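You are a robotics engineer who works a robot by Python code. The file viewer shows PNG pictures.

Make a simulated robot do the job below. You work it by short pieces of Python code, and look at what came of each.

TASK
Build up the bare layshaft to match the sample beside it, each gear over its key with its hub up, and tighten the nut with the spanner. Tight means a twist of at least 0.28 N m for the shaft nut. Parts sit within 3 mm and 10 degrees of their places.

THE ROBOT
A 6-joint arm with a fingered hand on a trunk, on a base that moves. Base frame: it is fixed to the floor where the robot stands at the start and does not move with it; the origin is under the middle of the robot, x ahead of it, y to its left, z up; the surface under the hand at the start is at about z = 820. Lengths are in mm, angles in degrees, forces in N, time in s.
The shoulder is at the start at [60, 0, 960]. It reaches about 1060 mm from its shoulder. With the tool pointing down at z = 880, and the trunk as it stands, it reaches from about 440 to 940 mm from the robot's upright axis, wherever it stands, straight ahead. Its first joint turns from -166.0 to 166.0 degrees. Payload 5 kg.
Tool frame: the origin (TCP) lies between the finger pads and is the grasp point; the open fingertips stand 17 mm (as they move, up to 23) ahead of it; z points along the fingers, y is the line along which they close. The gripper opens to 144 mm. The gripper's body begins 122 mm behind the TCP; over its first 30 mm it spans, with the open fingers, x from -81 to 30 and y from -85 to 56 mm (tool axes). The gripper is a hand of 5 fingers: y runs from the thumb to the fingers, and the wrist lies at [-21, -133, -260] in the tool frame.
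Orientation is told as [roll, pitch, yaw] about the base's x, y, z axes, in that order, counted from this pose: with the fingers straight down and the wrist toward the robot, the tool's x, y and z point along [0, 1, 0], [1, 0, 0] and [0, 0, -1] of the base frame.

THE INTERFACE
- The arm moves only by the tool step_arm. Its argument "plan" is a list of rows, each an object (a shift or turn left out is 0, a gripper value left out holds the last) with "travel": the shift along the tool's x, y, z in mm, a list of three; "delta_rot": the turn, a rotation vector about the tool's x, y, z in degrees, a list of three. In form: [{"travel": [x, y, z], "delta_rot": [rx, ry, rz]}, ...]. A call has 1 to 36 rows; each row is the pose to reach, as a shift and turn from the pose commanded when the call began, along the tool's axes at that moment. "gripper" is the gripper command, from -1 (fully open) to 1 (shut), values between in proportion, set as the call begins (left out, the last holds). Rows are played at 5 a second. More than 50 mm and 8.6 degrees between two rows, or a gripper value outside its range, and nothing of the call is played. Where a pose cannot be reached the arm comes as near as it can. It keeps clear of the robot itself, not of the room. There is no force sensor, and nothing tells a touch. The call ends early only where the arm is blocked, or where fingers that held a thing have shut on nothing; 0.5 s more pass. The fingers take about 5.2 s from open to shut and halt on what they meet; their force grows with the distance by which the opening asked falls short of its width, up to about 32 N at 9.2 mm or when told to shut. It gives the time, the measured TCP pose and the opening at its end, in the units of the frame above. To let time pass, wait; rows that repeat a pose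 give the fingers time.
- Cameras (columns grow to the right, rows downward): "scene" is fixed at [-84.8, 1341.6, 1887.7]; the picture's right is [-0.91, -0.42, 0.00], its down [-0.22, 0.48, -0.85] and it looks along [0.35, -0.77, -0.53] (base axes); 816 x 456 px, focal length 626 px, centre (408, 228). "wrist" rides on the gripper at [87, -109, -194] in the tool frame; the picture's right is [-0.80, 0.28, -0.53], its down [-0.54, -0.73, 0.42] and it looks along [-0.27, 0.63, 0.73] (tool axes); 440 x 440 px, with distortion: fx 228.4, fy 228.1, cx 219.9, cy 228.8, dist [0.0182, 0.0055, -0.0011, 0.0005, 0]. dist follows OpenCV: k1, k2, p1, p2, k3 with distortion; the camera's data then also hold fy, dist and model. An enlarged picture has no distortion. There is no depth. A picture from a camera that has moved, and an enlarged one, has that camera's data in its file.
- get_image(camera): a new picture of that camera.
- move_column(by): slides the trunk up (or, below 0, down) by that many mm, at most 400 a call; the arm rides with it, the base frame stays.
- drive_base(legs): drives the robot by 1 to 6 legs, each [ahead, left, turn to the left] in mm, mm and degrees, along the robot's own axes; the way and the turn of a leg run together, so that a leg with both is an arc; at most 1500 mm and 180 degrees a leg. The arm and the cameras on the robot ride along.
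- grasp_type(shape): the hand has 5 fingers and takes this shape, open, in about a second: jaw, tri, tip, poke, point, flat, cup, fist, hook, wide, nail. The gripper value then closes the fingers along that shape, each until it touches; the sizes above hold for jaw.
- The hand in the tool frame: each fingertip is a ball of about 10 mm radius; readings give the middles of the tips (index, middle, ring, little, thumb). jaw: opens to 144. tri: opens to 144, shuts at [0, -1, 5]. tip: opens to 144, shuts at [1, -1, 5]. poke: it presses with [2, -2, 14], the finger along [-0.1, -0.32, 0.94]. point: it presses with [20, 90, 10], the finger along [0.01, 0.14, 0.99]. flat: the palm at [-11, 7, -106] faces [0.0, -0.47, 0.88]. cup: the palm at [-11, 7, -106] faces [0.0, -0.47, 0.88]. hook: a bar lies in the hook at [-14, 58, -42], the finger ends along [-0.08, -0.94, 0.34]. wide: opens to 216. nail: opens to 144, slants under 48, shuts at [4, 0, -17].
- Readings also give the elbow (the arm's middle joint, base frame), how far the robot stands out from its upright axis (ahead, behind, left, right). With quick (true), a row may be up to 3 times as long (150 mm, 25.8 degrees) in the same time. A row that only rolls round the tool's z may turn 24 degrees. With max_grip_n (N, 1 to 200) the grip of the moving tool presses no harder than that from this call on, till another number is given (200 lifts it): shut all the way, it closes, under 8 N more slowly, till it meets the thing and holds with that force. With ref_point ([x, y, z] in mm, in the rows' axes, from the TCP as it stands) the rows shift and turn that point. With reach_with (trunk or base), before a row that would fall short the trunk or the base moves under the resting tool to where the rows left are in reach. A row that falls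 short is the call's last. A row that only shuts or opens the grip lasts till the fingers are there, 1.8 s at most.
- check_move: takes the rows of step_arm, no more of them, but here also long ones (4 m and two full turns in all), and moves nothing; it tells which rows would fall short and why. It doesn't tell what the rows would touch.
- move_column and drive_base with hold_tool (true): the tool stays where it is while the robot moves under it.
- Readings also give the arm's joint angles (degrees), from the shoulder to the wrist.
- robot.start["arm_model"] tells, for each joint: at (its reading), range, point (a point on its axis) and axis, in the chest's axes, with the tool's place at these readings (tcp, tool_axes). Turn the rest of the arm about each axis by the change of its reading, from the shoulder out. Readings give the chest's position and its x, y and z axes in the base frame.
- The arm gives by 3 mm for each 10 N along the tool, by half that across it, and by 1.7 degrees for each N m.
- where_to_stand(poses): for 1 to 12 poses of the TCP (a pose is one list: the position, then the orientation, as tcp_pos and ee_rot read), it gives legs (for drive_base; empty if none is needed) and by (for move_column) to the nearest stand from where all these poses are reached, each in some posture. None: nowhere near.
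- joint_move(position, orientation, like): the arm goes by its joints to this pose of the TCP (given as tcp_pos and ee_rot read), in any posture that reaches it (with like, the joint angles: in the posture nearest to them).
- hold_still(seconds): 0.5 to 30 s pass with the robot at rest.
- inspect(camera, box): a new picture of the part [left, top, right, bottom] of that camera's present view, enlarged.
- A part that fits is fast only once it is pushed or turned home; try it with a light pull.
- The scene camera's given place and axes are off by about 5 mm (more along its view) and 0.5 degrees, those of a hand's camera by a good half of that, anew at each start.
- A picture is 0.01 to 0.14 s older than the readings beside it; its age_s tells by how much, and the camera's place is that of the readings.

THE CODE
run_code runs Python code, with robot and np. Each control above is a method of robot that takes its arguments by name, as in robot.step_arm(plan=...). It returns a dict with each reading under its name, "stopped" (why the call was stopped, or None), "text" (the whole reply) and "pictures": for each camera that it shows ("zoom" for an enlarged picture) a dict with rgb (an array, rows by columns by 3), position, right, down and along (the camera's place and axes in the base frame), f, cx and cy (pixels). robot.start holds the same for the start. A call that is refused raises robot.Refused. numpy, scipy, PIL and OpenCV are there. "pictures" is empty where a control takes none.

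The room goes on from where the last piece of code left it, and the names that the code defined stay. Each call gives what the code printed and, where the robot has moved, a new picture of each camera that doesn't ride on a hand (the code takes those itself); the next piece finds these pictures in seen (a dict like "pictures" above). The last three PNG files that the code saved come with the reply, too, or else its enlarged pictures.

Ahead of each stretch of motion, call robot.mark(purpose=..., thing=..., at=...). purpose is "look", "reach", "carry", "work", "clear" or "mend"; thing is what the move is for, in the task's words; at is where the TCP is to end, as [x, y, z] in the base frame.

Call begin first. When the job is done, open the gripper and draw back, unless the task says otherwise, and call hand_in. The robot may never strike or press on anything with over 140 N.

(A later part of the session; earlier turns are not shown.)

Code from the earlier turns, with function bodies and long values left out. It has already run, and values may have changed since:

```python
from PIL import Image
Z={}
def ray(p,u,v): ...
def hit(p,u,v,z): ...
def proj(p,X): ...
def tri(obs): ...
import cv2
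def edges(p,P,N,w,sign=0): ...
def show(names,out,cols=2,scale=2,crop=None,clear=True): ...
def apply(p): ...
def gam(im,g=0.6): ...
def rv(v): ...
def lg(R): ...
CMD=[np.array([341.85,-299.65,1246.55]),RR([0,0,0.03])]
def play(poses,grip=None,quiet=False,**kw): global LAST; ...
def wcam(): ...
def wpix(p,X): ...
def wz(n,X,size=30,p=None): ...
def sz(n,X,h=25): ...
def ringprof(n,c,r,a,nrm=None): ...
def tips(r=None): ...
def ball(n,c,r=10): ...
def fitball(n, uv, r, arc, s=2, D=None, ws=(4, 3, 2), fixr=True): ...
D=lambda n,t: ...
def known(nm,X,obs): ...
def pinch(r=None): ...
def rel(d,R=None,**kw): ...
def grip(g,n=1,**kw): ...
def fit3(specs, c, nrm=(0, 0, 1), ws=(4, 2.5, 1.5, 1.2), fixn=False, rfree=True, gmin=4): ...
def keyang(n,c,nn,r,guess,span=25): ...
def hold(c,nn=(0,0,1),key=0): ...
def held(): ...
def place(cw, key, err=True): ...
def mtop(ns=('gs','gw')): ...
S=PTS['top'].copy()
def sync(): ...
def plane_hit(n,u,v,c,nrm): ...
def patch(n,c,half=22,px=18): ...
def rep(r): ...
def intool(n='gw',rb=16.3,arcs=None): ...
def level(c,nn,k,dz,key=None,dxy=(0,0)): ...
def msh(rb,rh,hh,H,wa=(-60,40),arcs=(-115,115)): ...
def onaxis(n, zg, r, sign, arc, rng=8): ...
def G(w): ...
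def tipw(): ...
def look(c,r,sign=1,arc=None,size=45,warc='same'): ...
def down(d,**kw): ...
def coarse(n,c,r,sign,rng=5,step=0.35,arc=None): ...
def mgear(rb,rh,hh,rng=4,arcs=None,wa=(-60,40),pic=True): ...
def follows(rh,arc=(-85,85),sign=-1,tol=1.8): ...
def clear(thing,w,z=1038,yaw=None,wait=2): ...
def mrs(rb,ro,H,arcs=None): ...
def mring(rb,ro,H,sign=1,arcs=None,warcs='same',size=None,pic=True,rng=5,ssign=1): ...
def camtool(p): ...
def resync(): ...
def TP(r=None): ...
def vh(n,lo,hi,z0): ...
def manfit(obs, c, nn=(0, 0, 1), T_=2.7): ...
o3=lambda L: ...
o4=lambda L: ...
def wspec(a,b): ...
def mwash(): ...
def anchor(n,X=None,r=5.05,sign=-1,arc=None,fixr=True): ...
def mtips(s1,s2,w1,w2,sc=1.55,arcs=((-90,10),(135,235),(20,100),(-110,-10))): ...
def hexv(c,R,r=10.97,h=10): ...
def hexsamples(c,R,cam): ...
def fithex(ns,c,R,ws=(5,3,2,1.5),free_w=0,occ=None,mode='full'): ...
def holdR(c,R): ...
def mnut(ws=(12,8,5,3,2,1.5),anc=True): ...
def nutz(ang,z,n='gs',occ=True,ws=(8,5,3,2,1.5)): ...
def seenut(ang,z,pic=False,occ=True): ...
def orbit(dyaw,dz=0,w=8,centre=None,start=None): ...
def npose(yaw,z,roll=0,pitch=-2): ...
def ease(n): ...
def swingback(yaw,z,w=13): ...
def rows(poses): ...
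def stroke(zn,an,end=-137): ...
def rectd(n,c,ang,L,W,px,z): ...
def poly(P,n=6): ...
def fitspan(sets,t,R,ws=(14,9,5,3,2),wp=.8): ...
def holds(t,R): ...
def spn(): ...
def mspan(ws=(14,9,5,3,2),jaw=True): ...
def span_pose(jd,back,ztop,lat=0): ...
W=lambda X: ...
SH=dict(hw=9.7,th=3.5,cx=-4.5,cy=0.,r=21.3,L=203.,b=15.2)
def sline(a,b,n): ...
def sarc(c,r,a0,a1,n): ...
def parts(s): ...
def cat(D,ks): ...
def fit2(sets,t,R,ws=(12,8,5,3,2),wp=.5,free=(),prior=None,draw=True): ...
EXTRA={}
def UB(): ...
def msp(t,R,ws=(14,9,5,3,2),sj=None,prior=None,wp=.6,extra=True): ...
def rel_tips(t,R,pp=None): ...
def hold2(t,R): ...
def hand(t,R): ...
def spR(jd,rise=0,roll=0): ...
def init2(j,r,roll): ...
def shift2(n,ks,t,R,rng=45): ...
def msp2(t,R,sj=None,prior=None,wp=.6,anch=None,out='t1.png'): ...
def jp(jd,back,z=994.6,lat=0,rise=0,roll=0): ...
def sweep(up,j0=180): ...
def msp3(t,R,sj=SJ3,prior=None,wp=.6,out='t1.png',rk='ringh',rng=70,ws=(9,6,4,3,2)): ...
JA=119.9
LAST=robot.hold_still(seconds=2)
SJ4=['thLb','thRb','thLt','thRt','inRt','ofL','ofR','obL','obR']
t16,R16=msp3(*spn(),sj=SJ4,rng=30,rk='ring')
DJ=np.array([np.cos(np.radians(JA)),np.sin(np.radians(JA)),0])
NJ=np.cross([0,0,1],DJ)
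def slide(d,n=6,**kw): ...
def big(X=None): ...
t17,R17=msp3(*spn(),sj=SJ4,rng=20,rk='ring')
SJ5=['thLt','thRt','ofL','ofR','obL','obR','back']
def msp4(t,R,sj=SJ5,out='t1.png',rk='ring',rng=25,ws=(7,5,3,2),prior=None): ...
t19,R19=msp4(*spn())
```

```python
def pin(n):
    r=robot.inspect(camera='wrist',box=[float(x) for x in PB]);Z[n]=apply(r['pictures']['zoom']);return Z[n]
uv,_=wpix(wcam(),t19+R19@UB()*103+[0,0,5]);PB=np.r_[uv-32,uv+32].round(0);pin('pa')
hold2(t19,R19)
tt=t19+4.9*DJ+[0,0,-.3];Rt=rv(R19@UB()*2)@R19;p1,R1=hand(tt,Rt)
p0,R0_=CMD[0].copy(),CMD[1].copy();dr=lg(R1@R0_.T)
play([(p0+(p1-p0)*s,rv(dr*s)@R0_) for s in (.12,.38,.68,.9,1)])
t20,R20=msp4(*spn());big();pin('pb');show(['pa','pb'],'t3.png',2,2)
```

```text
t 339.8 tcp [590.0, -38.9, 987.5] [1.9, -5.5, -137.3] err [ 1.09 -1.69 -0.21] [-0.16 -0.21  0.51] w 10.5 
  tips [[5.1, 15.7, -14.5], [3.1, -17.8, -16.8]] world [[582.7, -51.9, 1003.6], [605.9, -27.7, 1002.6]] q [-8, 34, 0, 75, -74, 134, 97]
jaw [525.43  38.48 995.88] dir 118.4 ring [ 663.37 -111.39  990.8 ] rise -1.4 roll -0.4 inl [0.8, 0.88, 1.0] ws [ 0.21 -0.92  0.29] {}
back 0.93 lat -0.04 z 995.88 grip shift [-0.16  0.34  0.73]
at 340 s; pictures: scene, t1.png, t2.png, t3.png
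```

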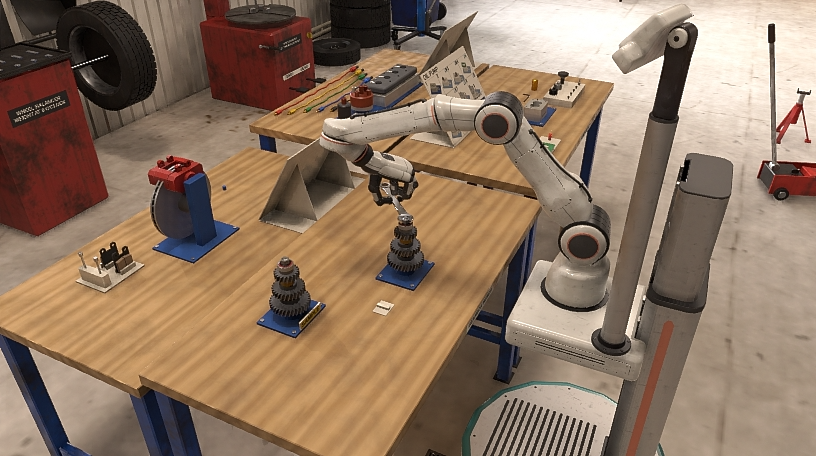

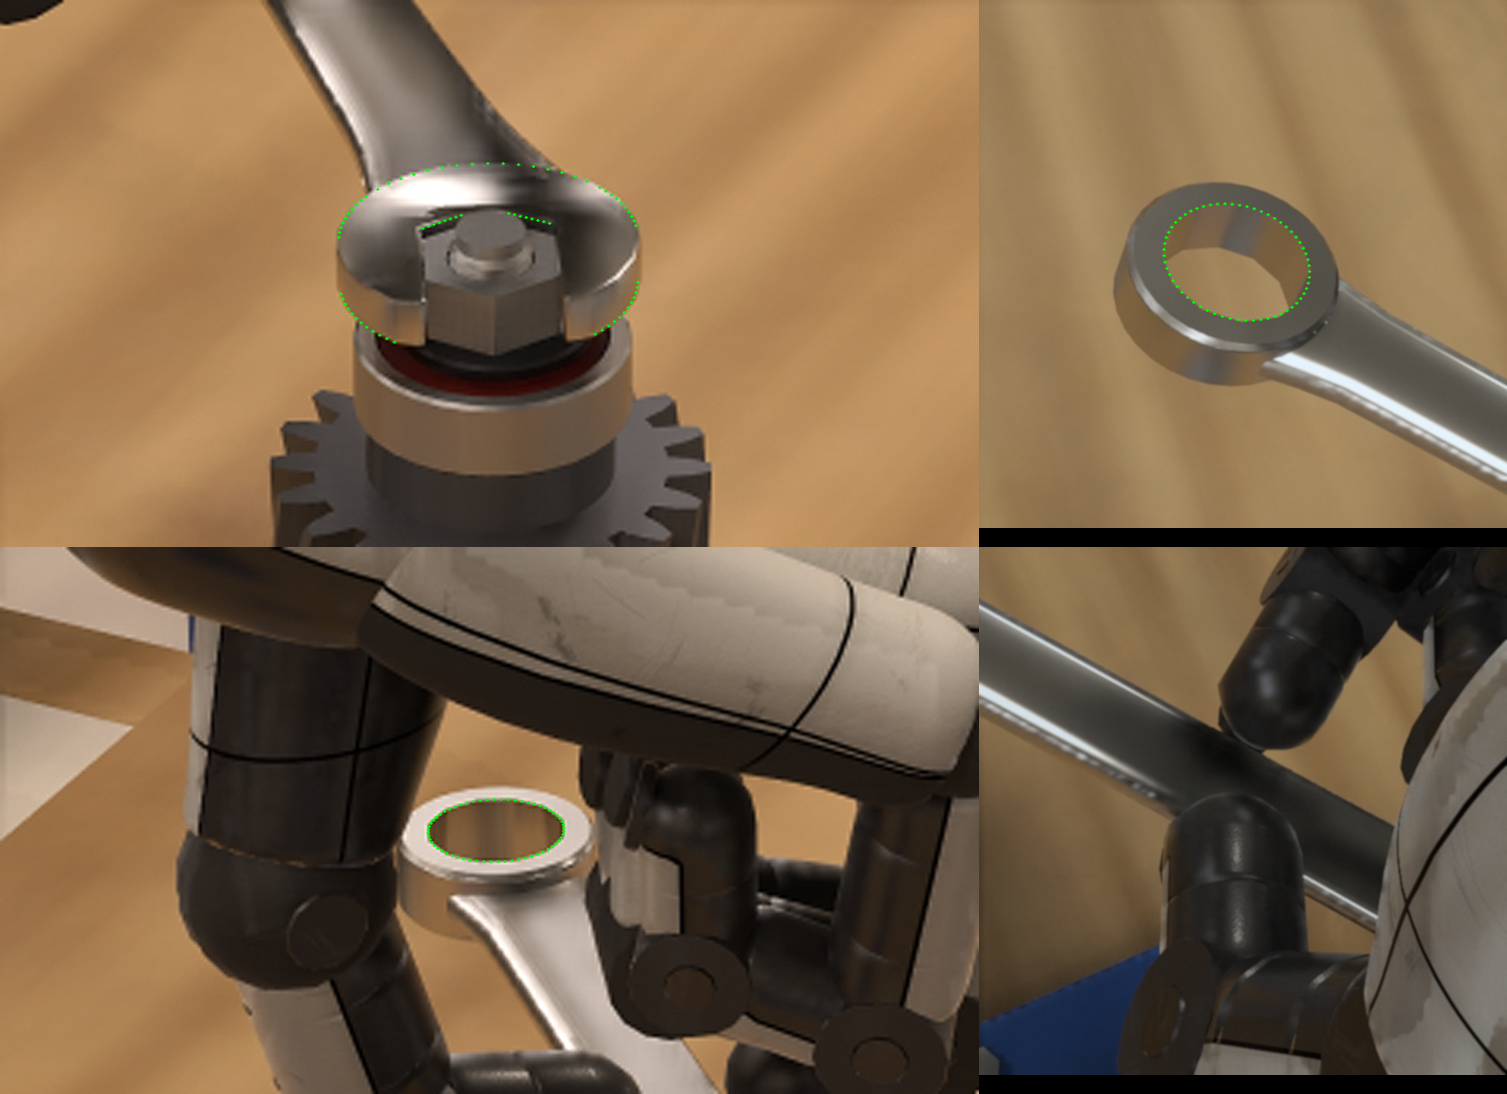

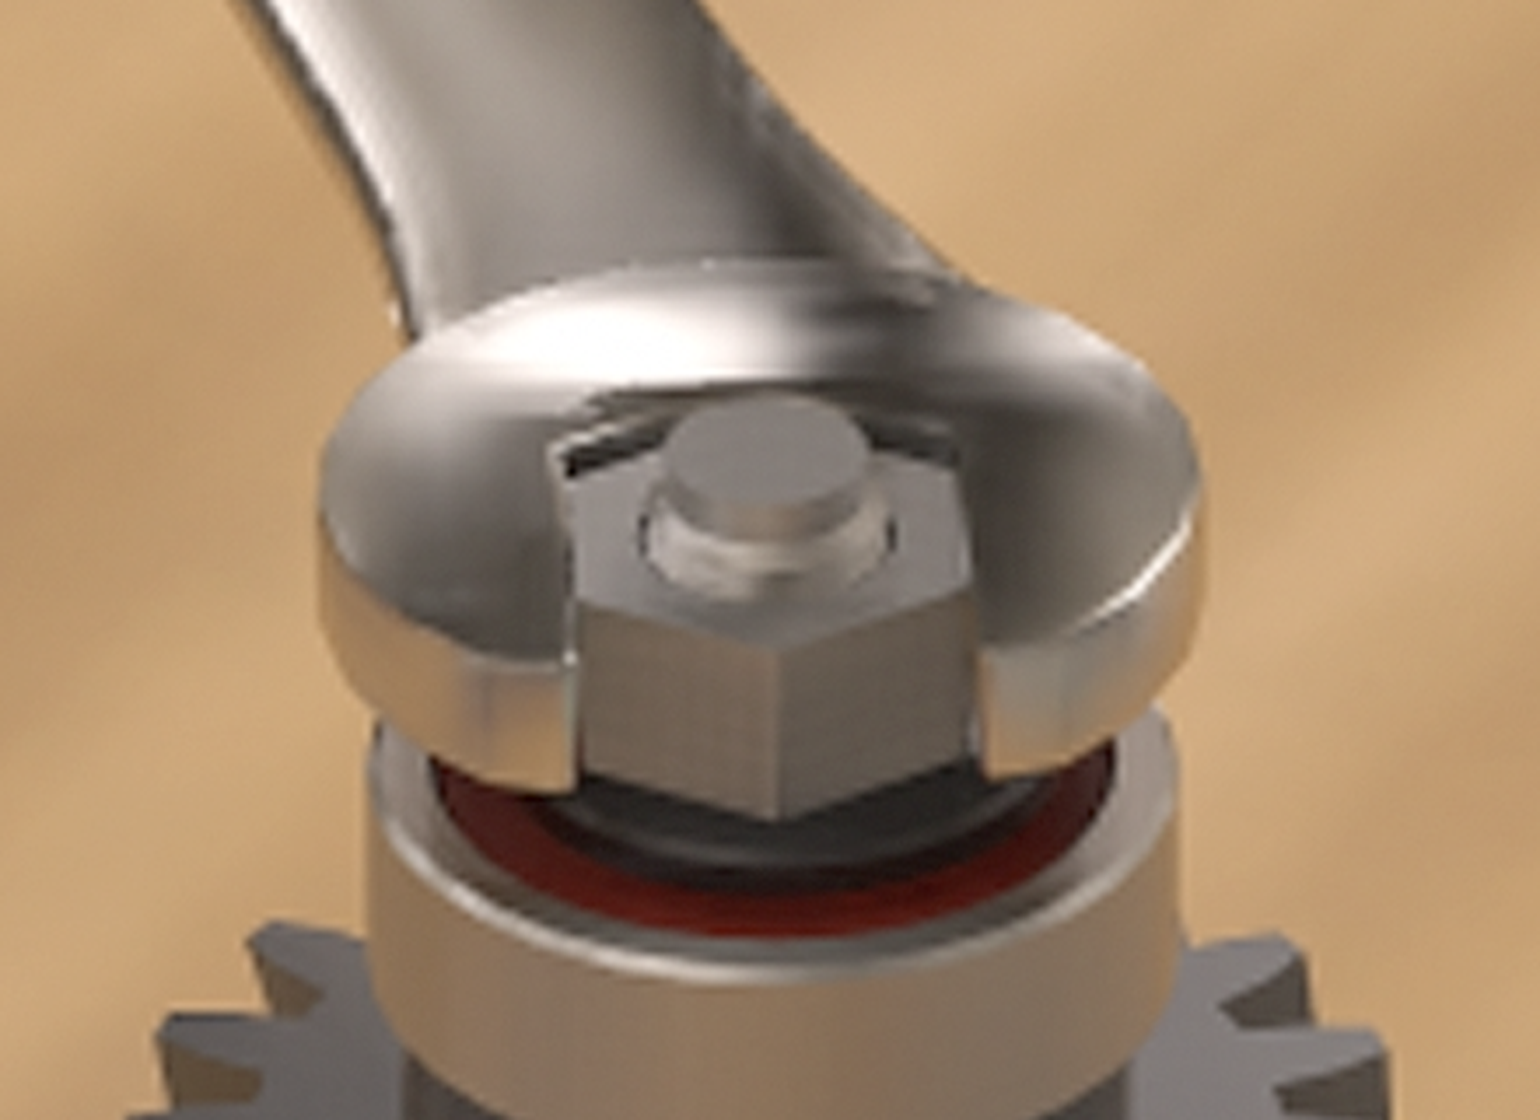

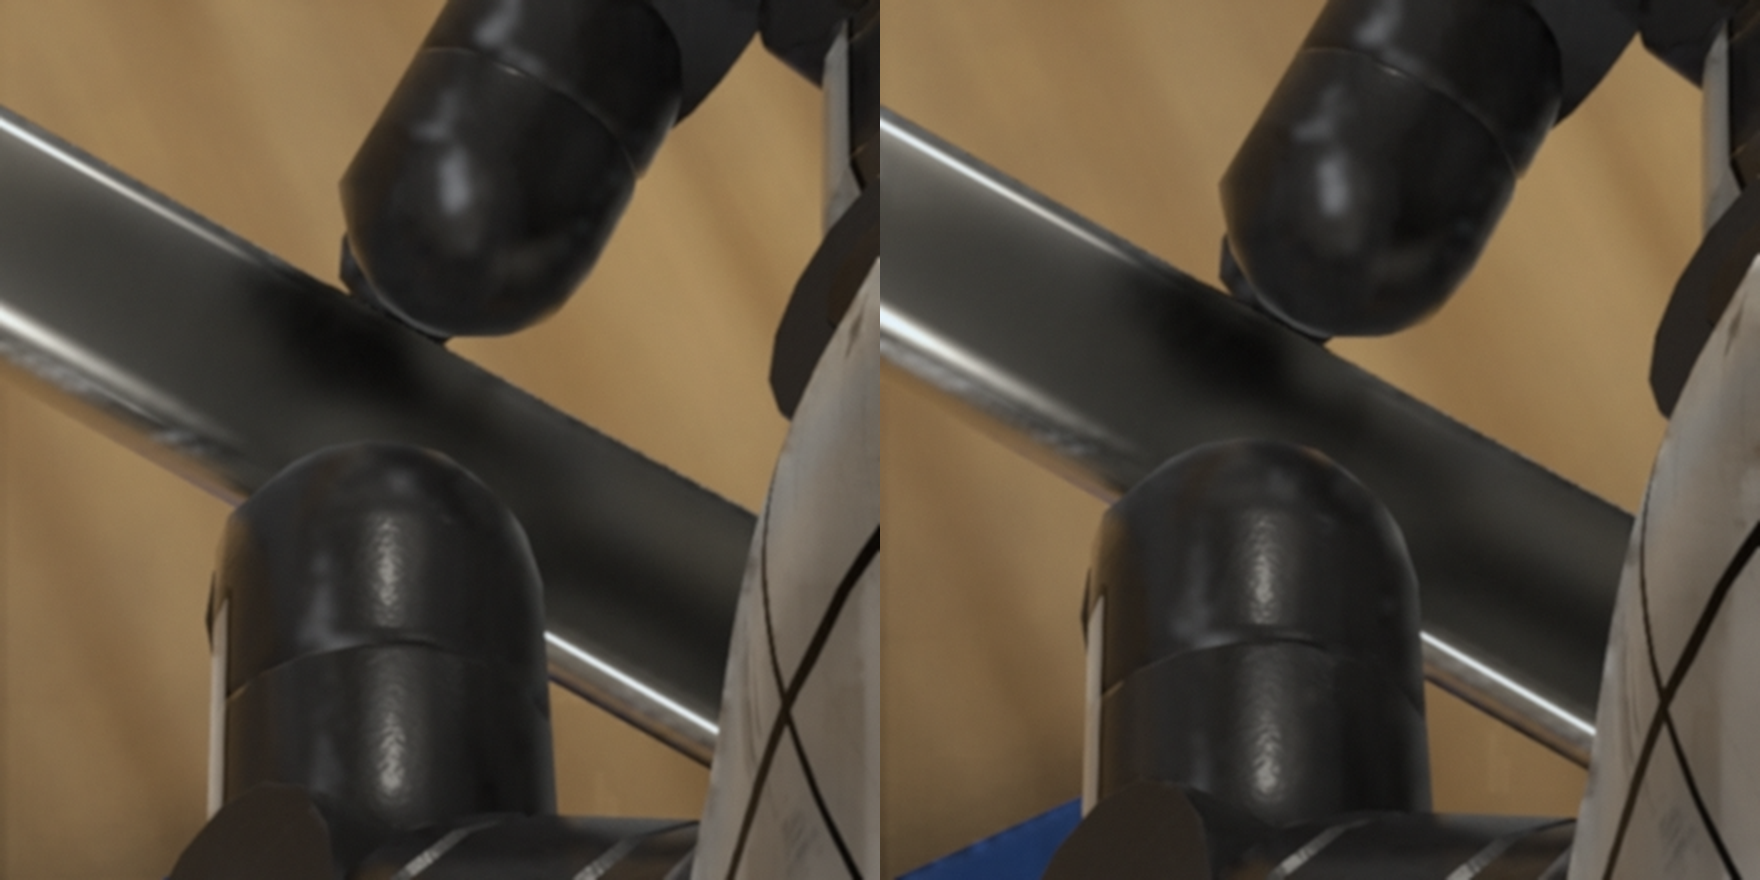

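```python
hold2(t20,R20);CEN=np.array([S[0]-1.7,S[1]+.8]);START=[CMD[0].copy(),CMD[1].copy()];ANG=0;DAT=[]
robot.mark(purpose='work',thing='shaft nut',at=[float(x) for x in orbit(-40,centre=CEN)[-1][0]])
def tm(a,b,box,r=25):
    x0,y0,x1,y1=box;A=np.clip(Z[a]['rgb'][...,0].astype('f4'),60,130);B=np.clip(Z[b]['rgb'][...,0].astype('f4'),60,130)
    c=cv2.matchTemplate(B[y0-r:y1+r,x0-r:x1+r],A[y0:y1,x0:x1],cv2.TM_CCOEFF_NORMED);j,i=np.unravel_index(c.argmax(),c.shape);i=min(max(i,1),2*r-1);j=min(max(j,1),2*r-1)
    q=lambda m,z,p:(m-p)/(2*(m-2*z+p));return np.array([i-r+q(*c[j,i-1:i+2]),j-r+q(*c[j-1:j+2,i])])
def turn(d,ss=(.3,.75,1),dz=0,rk='ring',sj=SJ5):
    global ANG
    C=np.r_[CEN,0];p0,R0_=CMD[0].copy(),CMD[1].copy()
    play([(C+rv([0,0,-d*a])@(p0-C)+[0,0,dz*a],rv([0,0,-d*a])@R0_) for a in ss]);ANG+=d
    return look(rk,sj)
def look(rk='ring',sj=SJ5):
    t,R=spn();t[:2]=S[:2]-R[:2,0]*1.;t,R=msp4(t,R,rk=rk,sj=sj,rng=40);big();pin('pc');show(['pb','pc'],'t3.png',2,1.6)
    jd=np.degrees(np.arctan2(R[1,0],R[0,0]));e=(np.array(LAST['tcp_pos'])-CMD[0])@CMD[1]
    print('ANG',ANG,'lag',round(jd-(118.4-ANG),2),'tool err',e,'index px',tm('pb','pc',(230,60,350,172)),'thumb px',tm('pb','pc',(95,265,135,380)))
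    DAT.append((ANG,jd));return t,R
t21,R21=turn(6,dz=.4)
```

```text
t 341.0 tcp [583.1, -42.9, 988.1] [1.5, -5.4, -143.7] err [ 2.62  0.75 -0.01] [ 0.2  -0.04  0.07] w 10.6 
  tips [[5.1, 15.7, -14.5], [3.1, -17.8, -16.8]] world [[574.4, -55.1, 1004.1], [600.2, -33.6, 1003.2]] q [-6, 35, 0, 74, -74, 138, 98]
jaw [525.11  38.8  996.11] dir 112.5 ring [ 646.79 -124.61  993.53] rise -0.7 roll -0.1 inl [0.91, 0.98, 0.7] ws [ 0.07  0.62 -0.23] {}
back 0.50 lat 0.04 z 996.11 grip shift [-0.44 -0.06 -1.1 ]
ANG 6 lag 0.08 tool err [ 0.95 -2.55 -0.21] index px [0.24 0.22] thumb px [ 1.65 -0.67]
at 341 s; pictures: scene, t1.png, t2.png, t3.png
```

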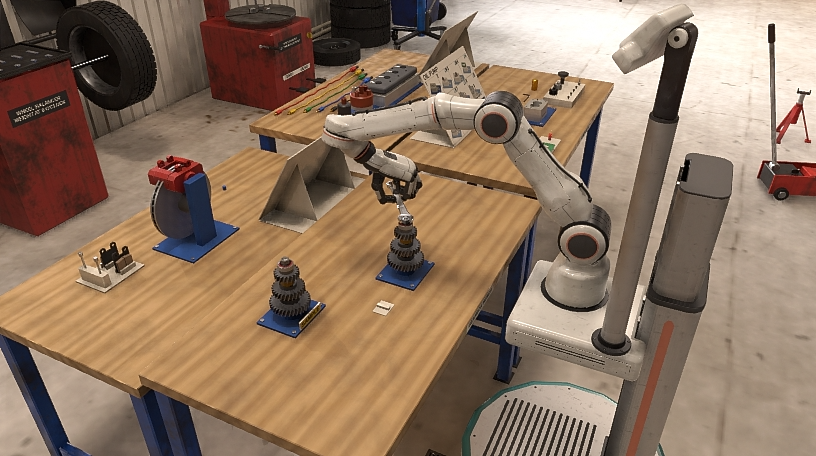

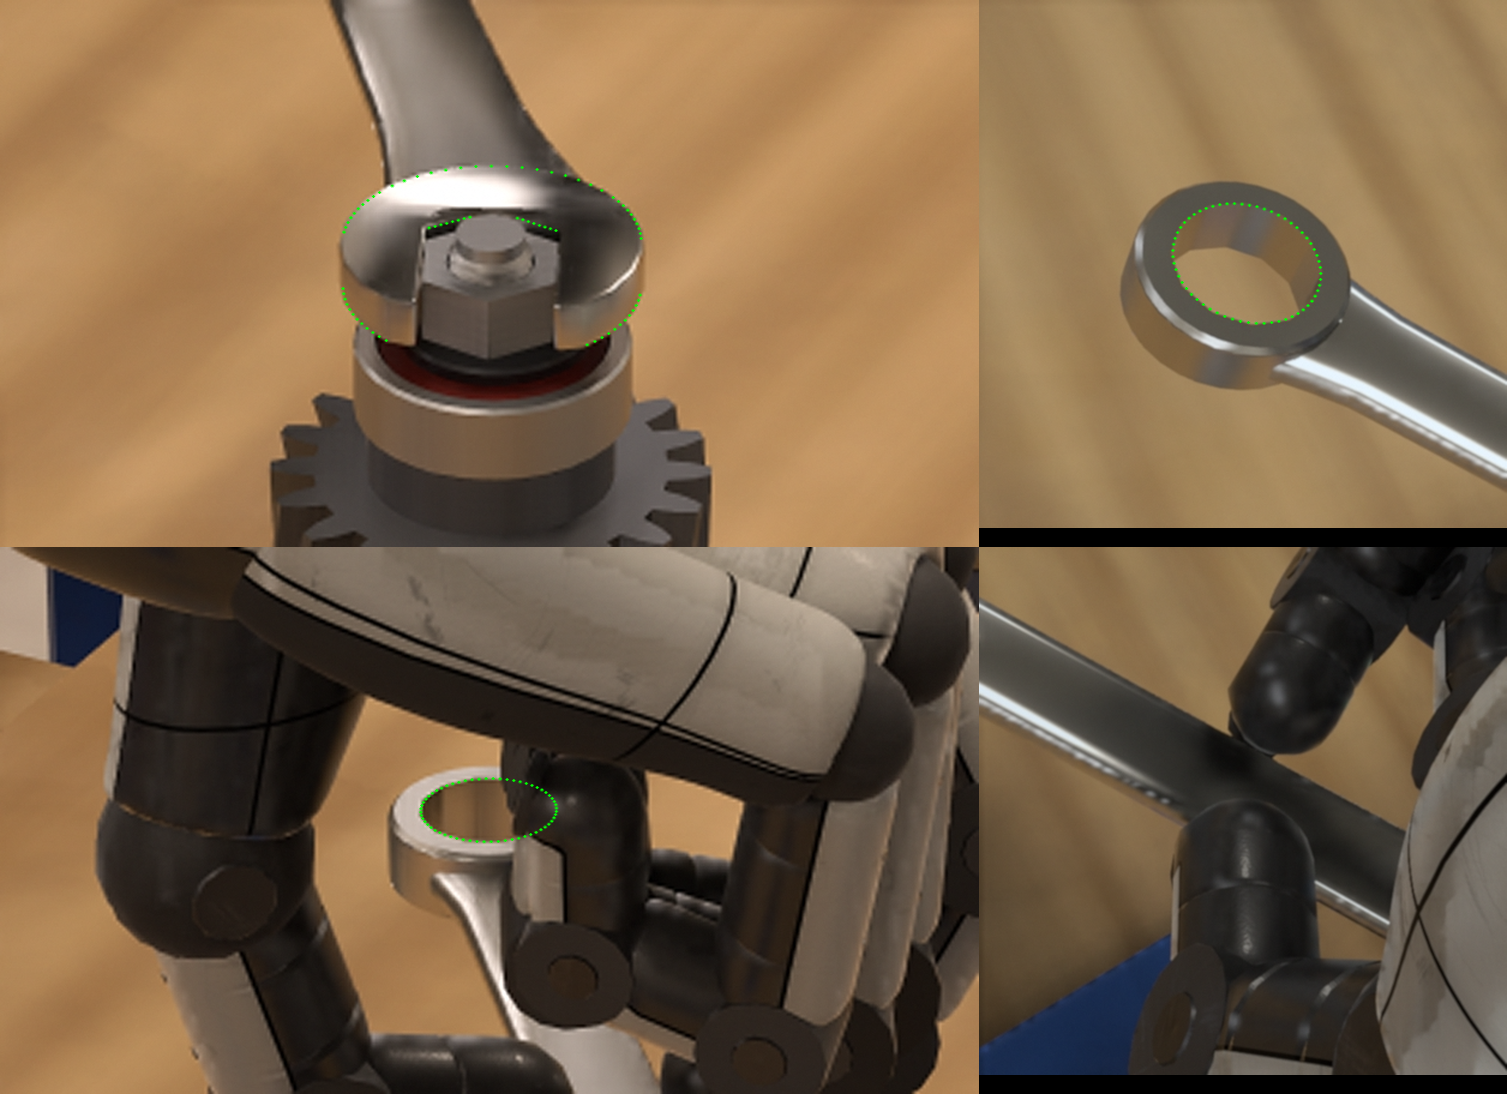

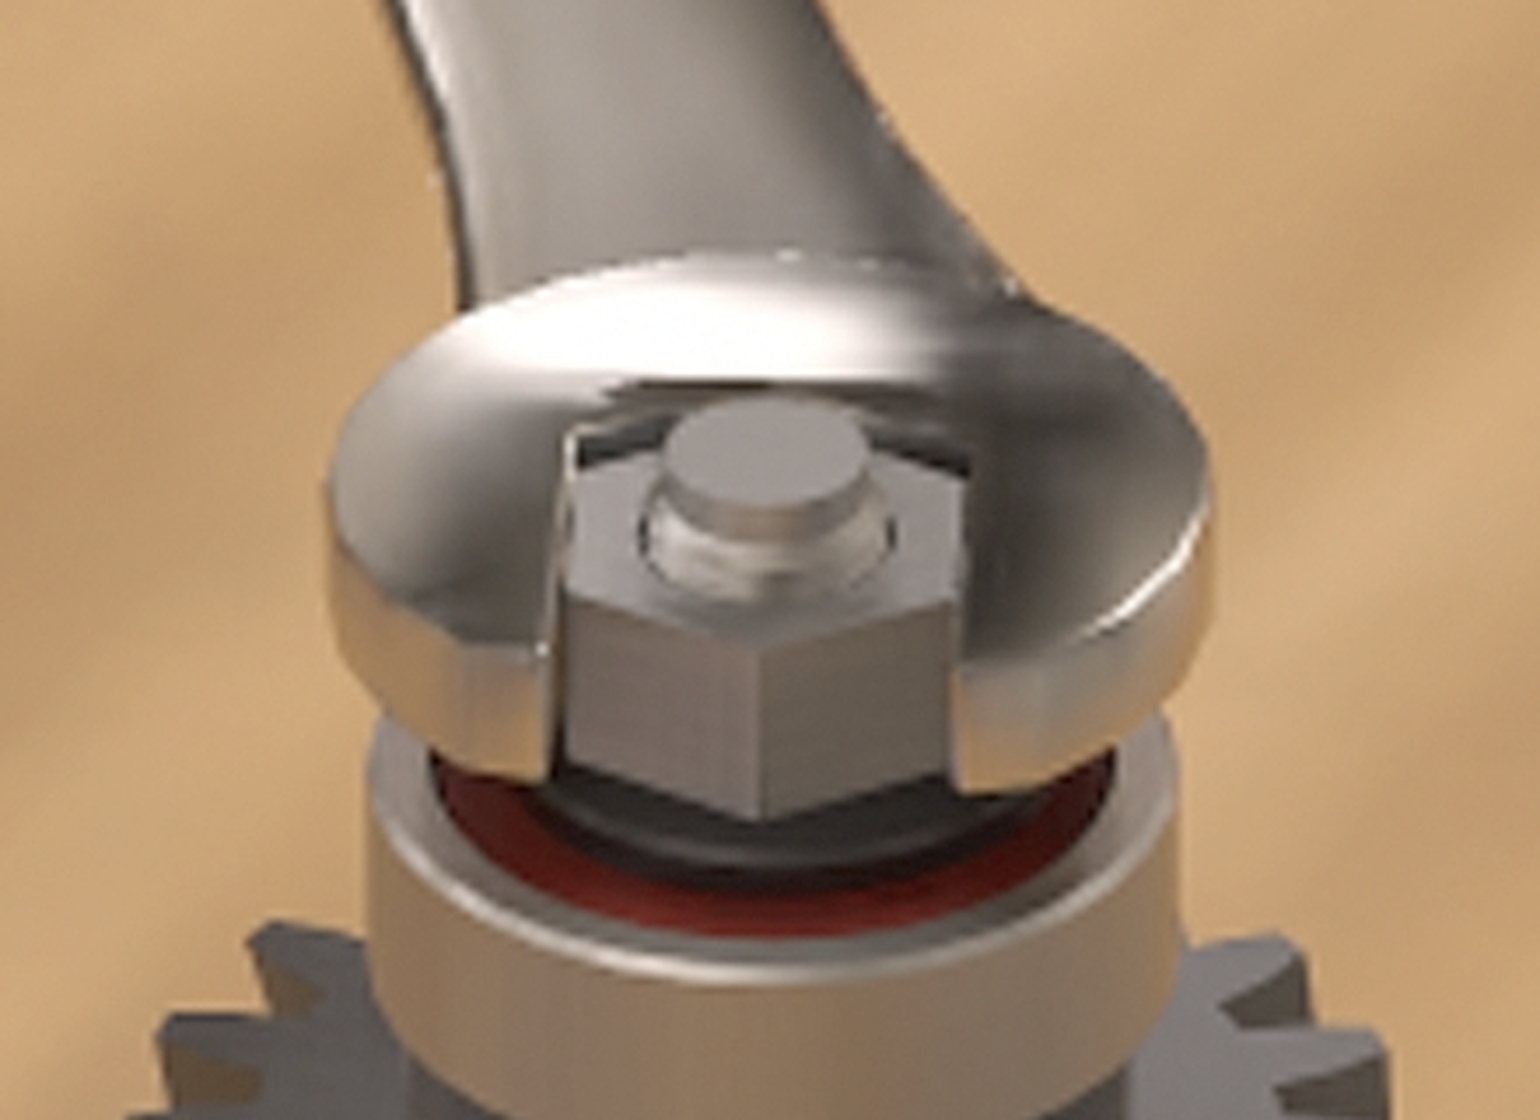

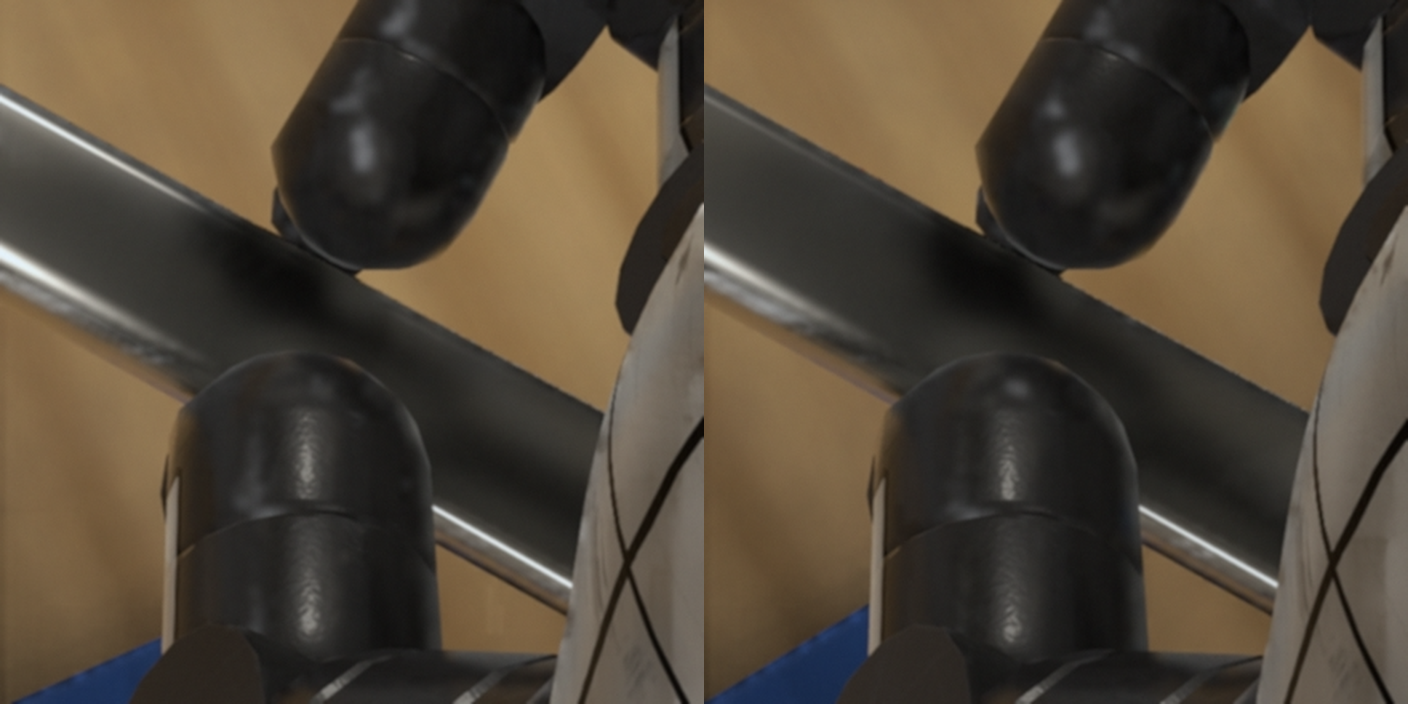

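```python
def hdir(t,R,draw=True,s0=34,s1=84):
    u=R@UB();v=np.cross([0,0,1],u);sz('sd',t+u*52,14.5);p=Z['sd'];s=np.arange(s0,s1,2.);hw=np.interp(s,[25,40,60,80,100],[12.5,11.2,10.3,9.6,9.0])
    off=np.zeros(len(s))
    for w in (12,6):
        o=[]
        for g_ in(1,-1):
            X=t+s[:,None]*u+(g_*hw+off)[:,None]*v;P=proj(p,X);T=proj(p,X+u)-P;N=np.c_[T[:,1],-T[:,0]];N/=np.linalg.norm(N,axis=1)[:,None];k=((proj(p,X+v)-P)*N).sum(1)
            q=dict(rgb=np.repeat((255*np.clip((p['rgb'][...,0].astype(float)-p['rgb'][...,2])/110,0,1))[...,None],3,-1))
            E,gr=edges(q,P,N*np.sign(k*g_)[:,None],w,1);o.append(((E-P)*N).sum(1)/k+off)
            if w==6 and draw: p.setdefault('draw',[]).append((E,None))
        m=(o[0]+o[1])/2;a=np.median(m/s);off=a*s
    return np.degrees(np.arctan2(R[1,0],R[0,0]))+np.degrees(a)
print(hdir(t21,R21));show(['sd'],'t0.png',1,1)
def look(rk=None,sj=SJ5):
    t,R=spn();t[:2]=S[:2]-R[:2,0]*1.;t[2]=995.8
    jd=hdir(t,R);pin('pc');big();show(['sd','pb','pc'],'t3.png',3,1.15)
    e=(np.array(LAST['tcp_pos'])-CMD[0])@CMD[1]
    print('ANG',ANG,'lag',round(jd-(118.4-ANG),2),'tool err',e,'index px',tm('pb','pc',(230,60,350,172)),'thumb px',tm('pb','pc',(95,265,135,380)))
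    DAT.append((ANG,jd));return t,R
turn(12,ss=(.2,.55,.85,1))
```

```text
109.86145379658309
t 342.2 tcp [563.2, -53.4, 987.5] [1.4, -5.4, -155.6] err [ 1.38  0.32 -0.61] [ 0.28 -0.04  0.16] w 10.6 
  tips [[5.1, 15.7, -14.5], [3.1, -17.8, -16.8]] world [[552.2, -63.6, 1003.5], [581.9, -47.9, 1002.6]] q [-3, 35, 0, 74, -73, 144, 102]
ANG 18 lag -2.2 tool err [ 0.26 -1.44  0.48] index px [-0.22 -0.1 ] thumb px [ 2.72 -5.43]
at 342 s; pictures: scene, t0.png, t2.png, t3.png
```

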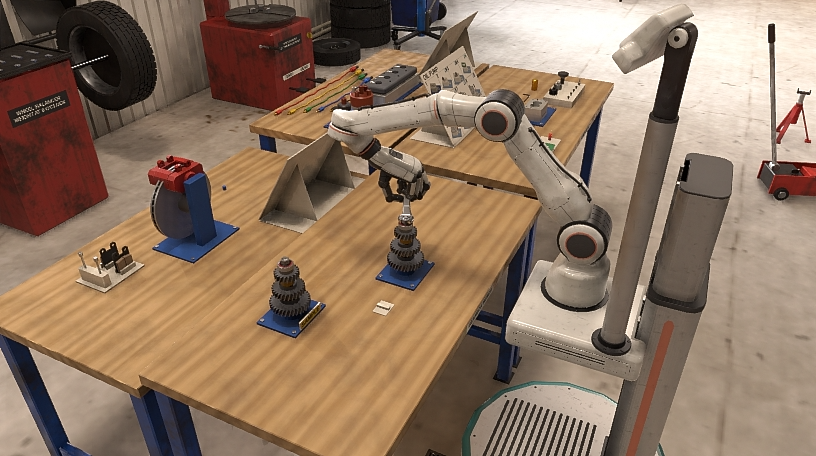

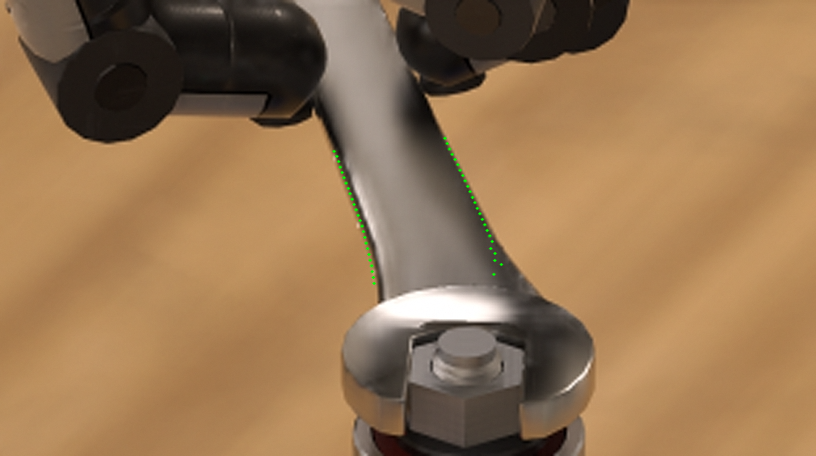

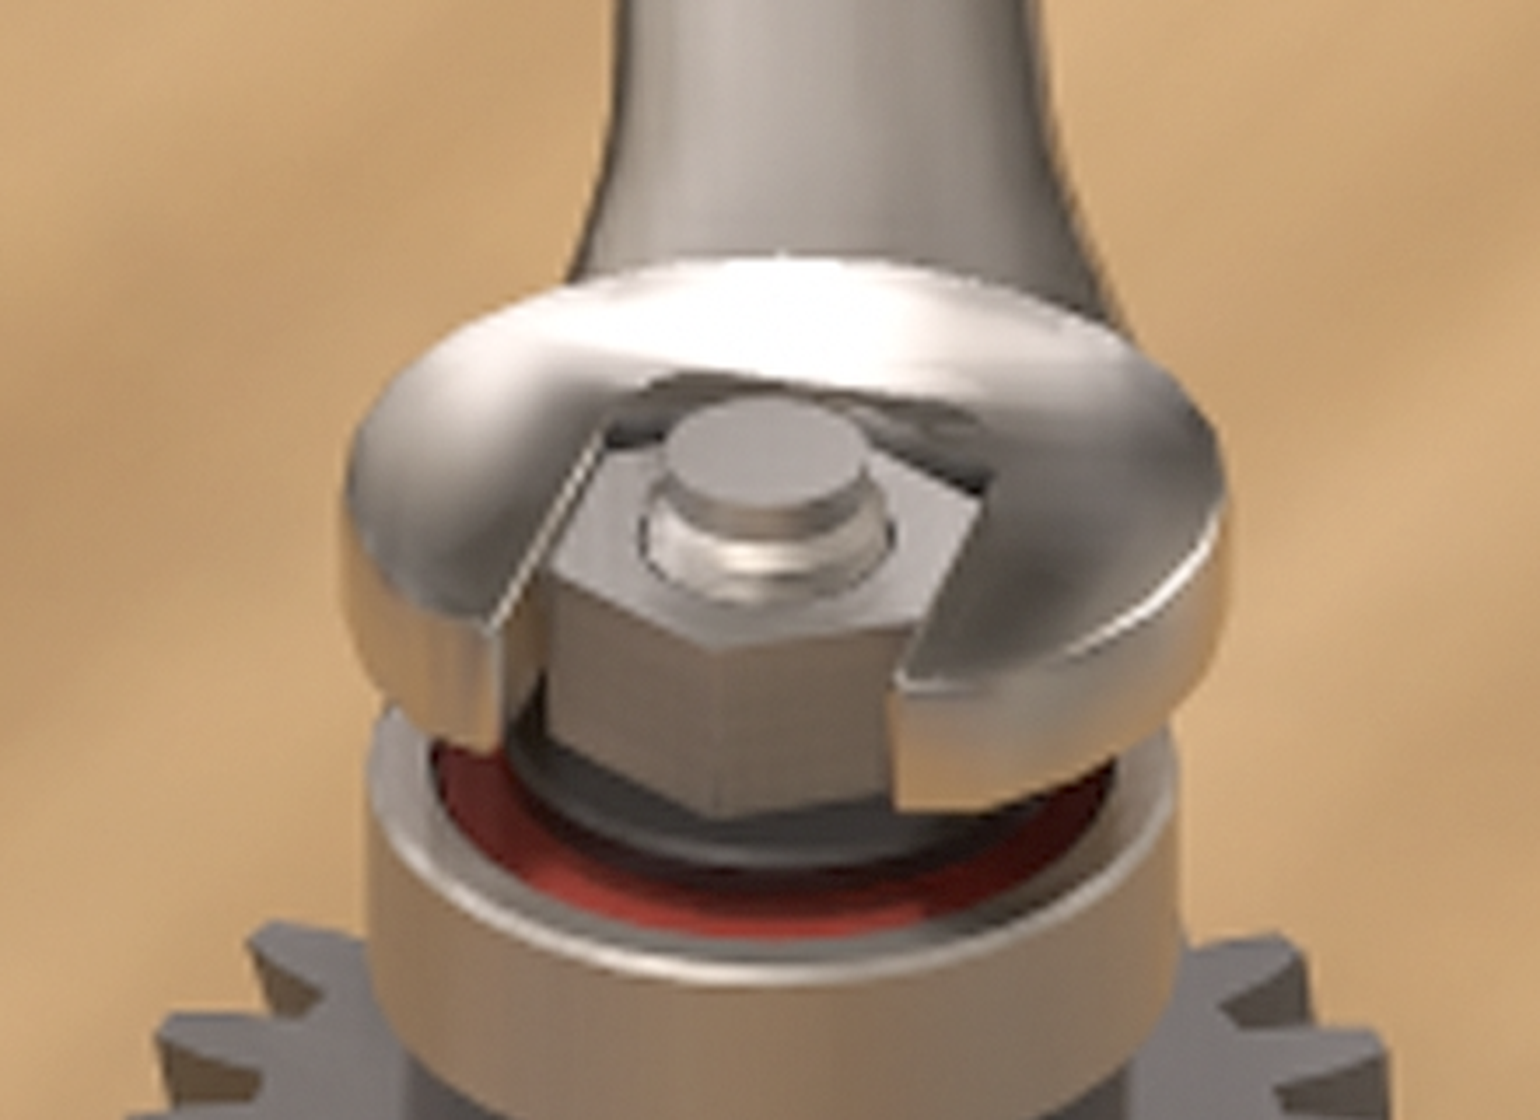

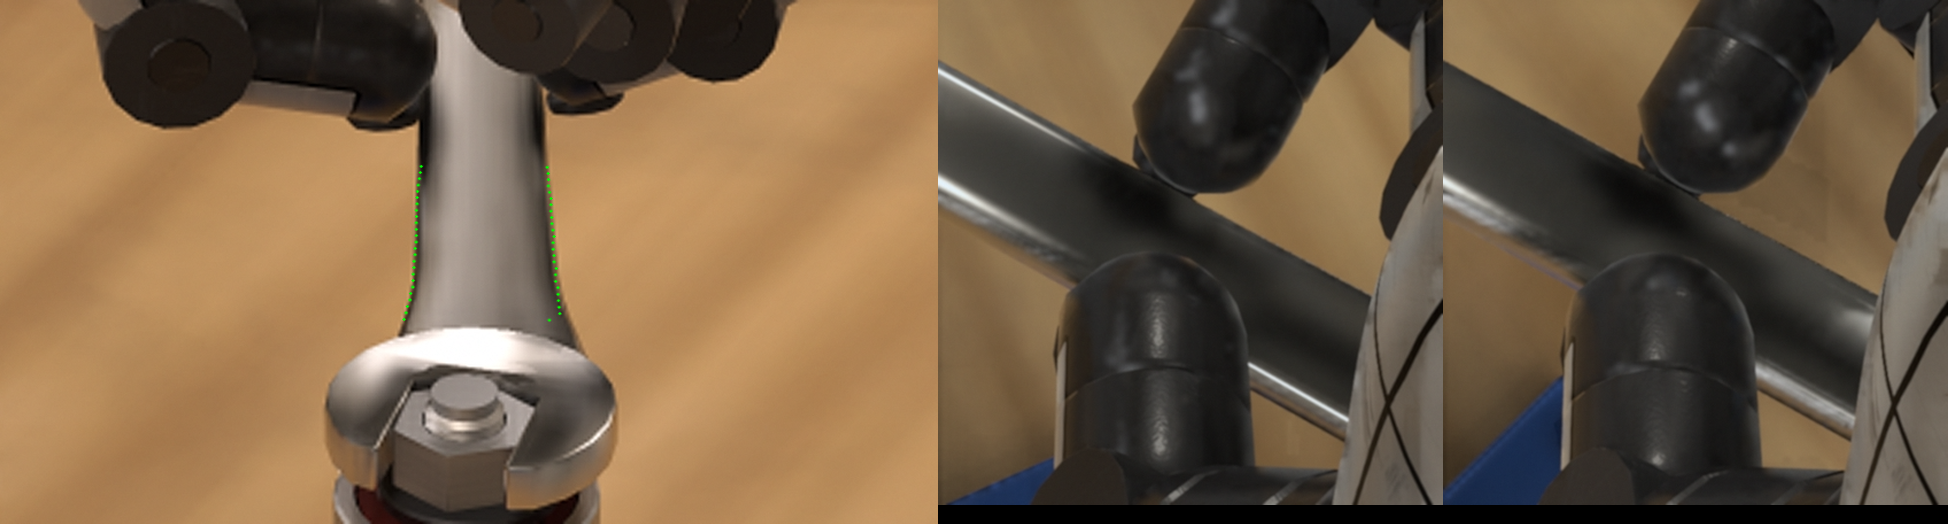

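```python
Z['sd18']=dict(Z['sd']);ST={18:(CMD[0].copy(),CMD[1].copy())}
turn(18,ss=(.14,.4,.68,.9,1));Z['sd36']=dict(Z['sd']);ST[36]=(CMD[0].copy(),CMD[1].copy())
```

```text
t 343.4 tcp [533.6, -61.9, 988.4] [1.7, -5.4, -173.6] err [ 2.65 -0.85  0.29] [-0.04 -0.16  0.19] w 10.6 
  tips [[5.1, 15.7, -14.5], [3.1, -17.8, -16.8]] world [[520.0, -68.1, 1004.5], [553.1, -62.3, 1003.5]] q [1, 33, 0, 77, -66, 147, 113]
ANG 36 lag -1.33 tool err [ 1.15 -2.5  -0.5 ] index px [-0.39 -0.41] thumb px [-0.04 -0.69]
at 343 s; pictures: scene, t2.png, t3.png
```

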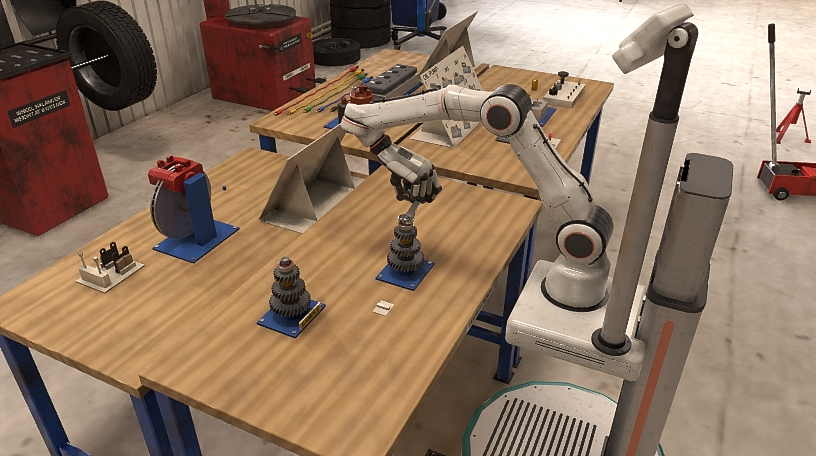

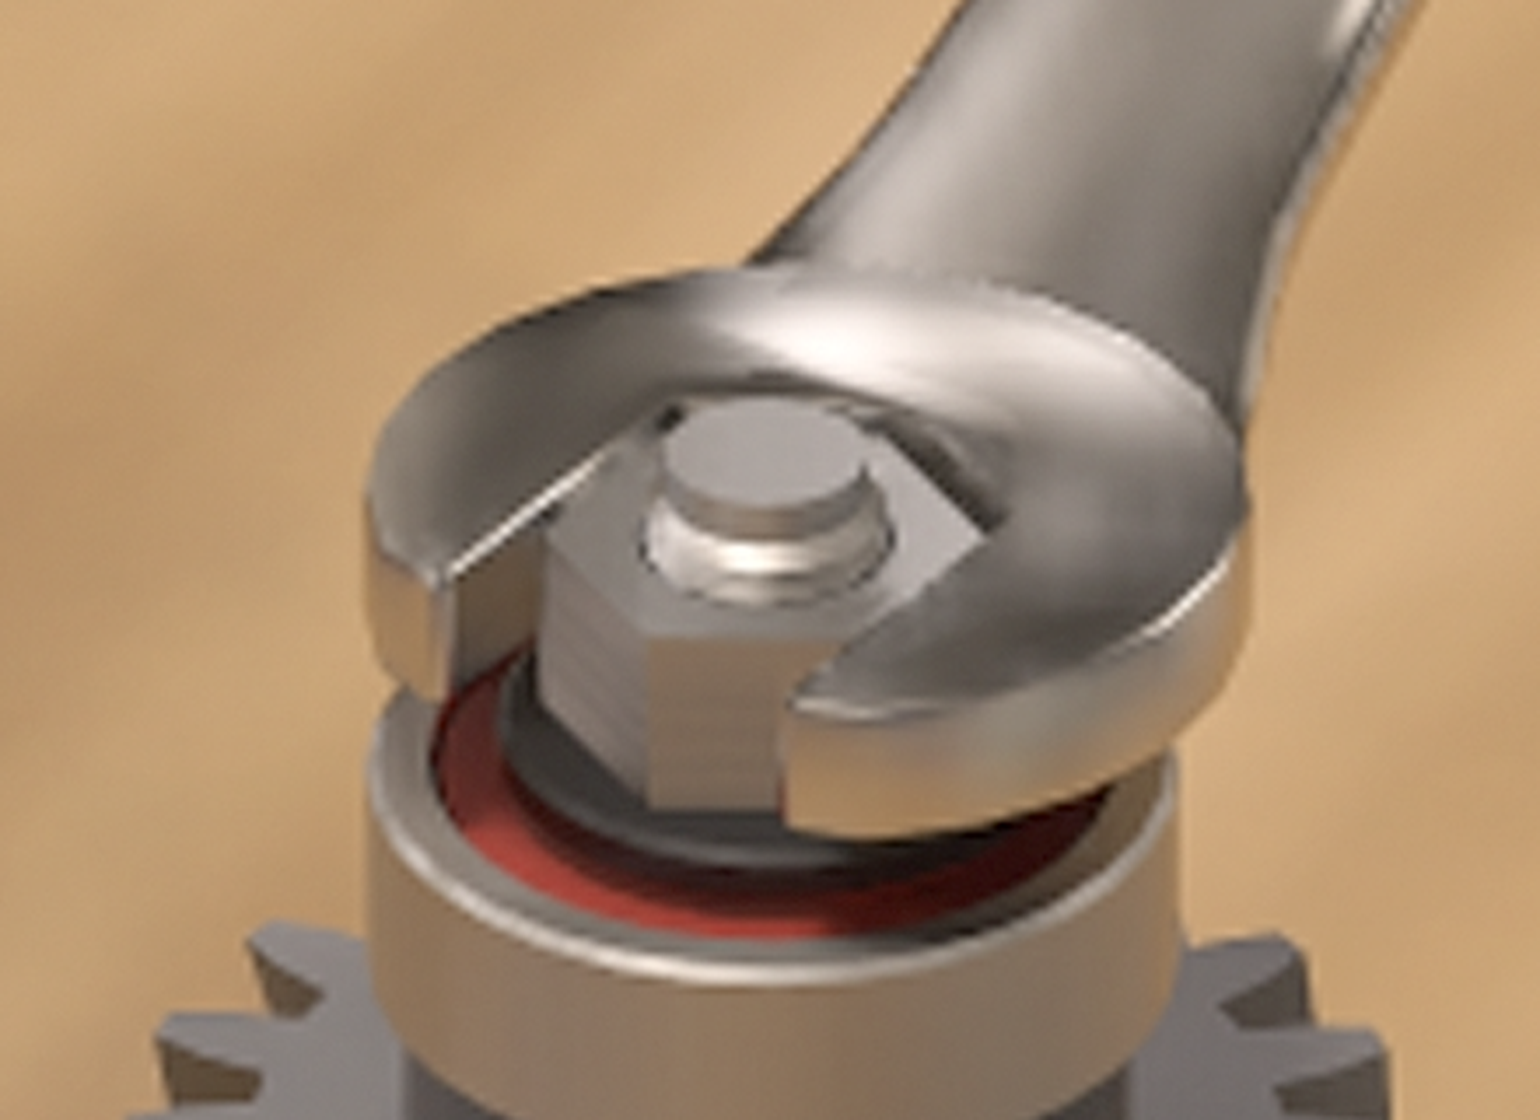

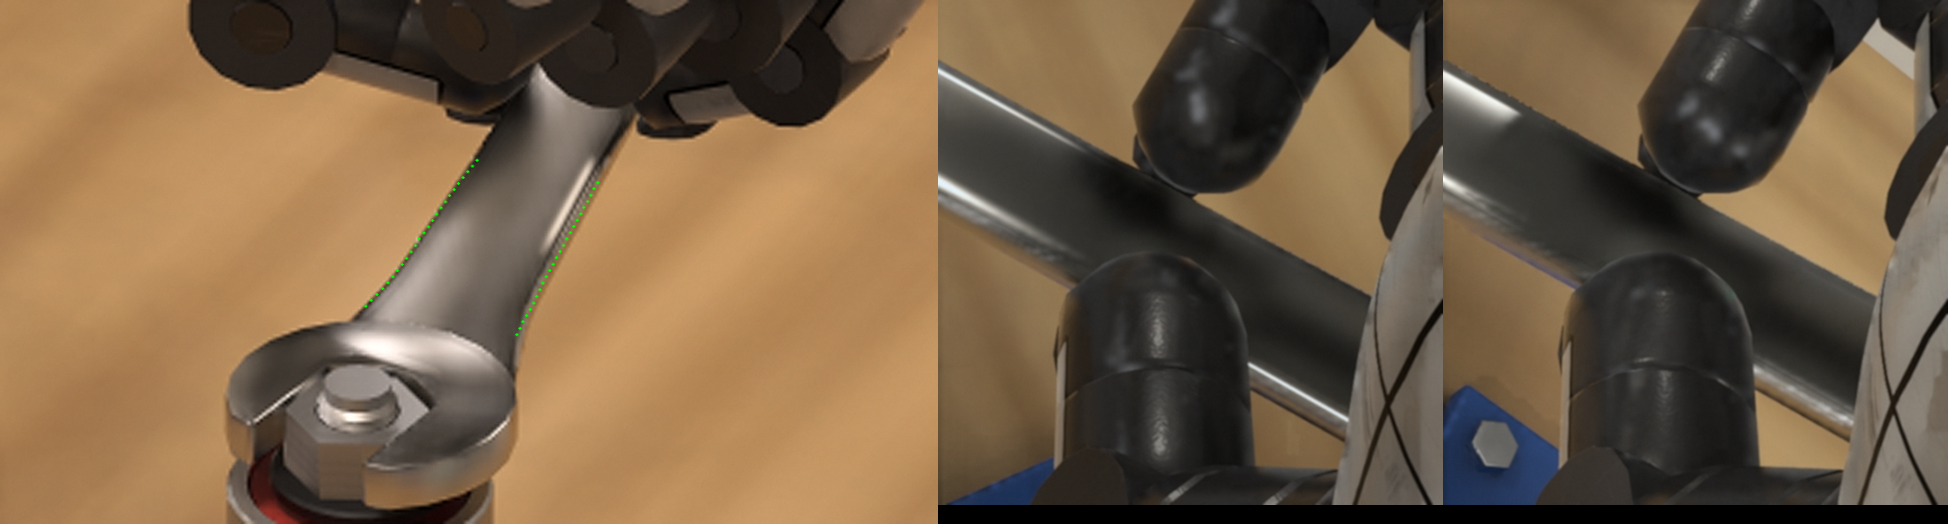

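```python
turn(20,ss=(.12,.33,.56,.77,.92,1));Z['sd56']=dict(Z['sd']);ST[56]=(CMD[0].copy(),CMD[1].copy())
```

```text
t 345.1 tcp [498.7, -58.1, 987.5] [1.5, -5.8, 166.5] err [ 2.8  -0.52 -0.61] [0.19 0.21 0.27] w 10.6 
  tips [[5.1, 15.7, -14.5], [3.1, -17.8, -16.8]] world [[483.8, -59.4, 1003.6], [517.0, -65.2, 1002.5]] q [6, 29, 0, 83, -53, 144, 131]
ANG 56 lag -0.99 tool err [-0.17 -2.89  0.33] index px [-0.02 -0.04] thumb px [-0.21 -0.92]
at 345 s; pictures: scene, t2.png, t3.png
```

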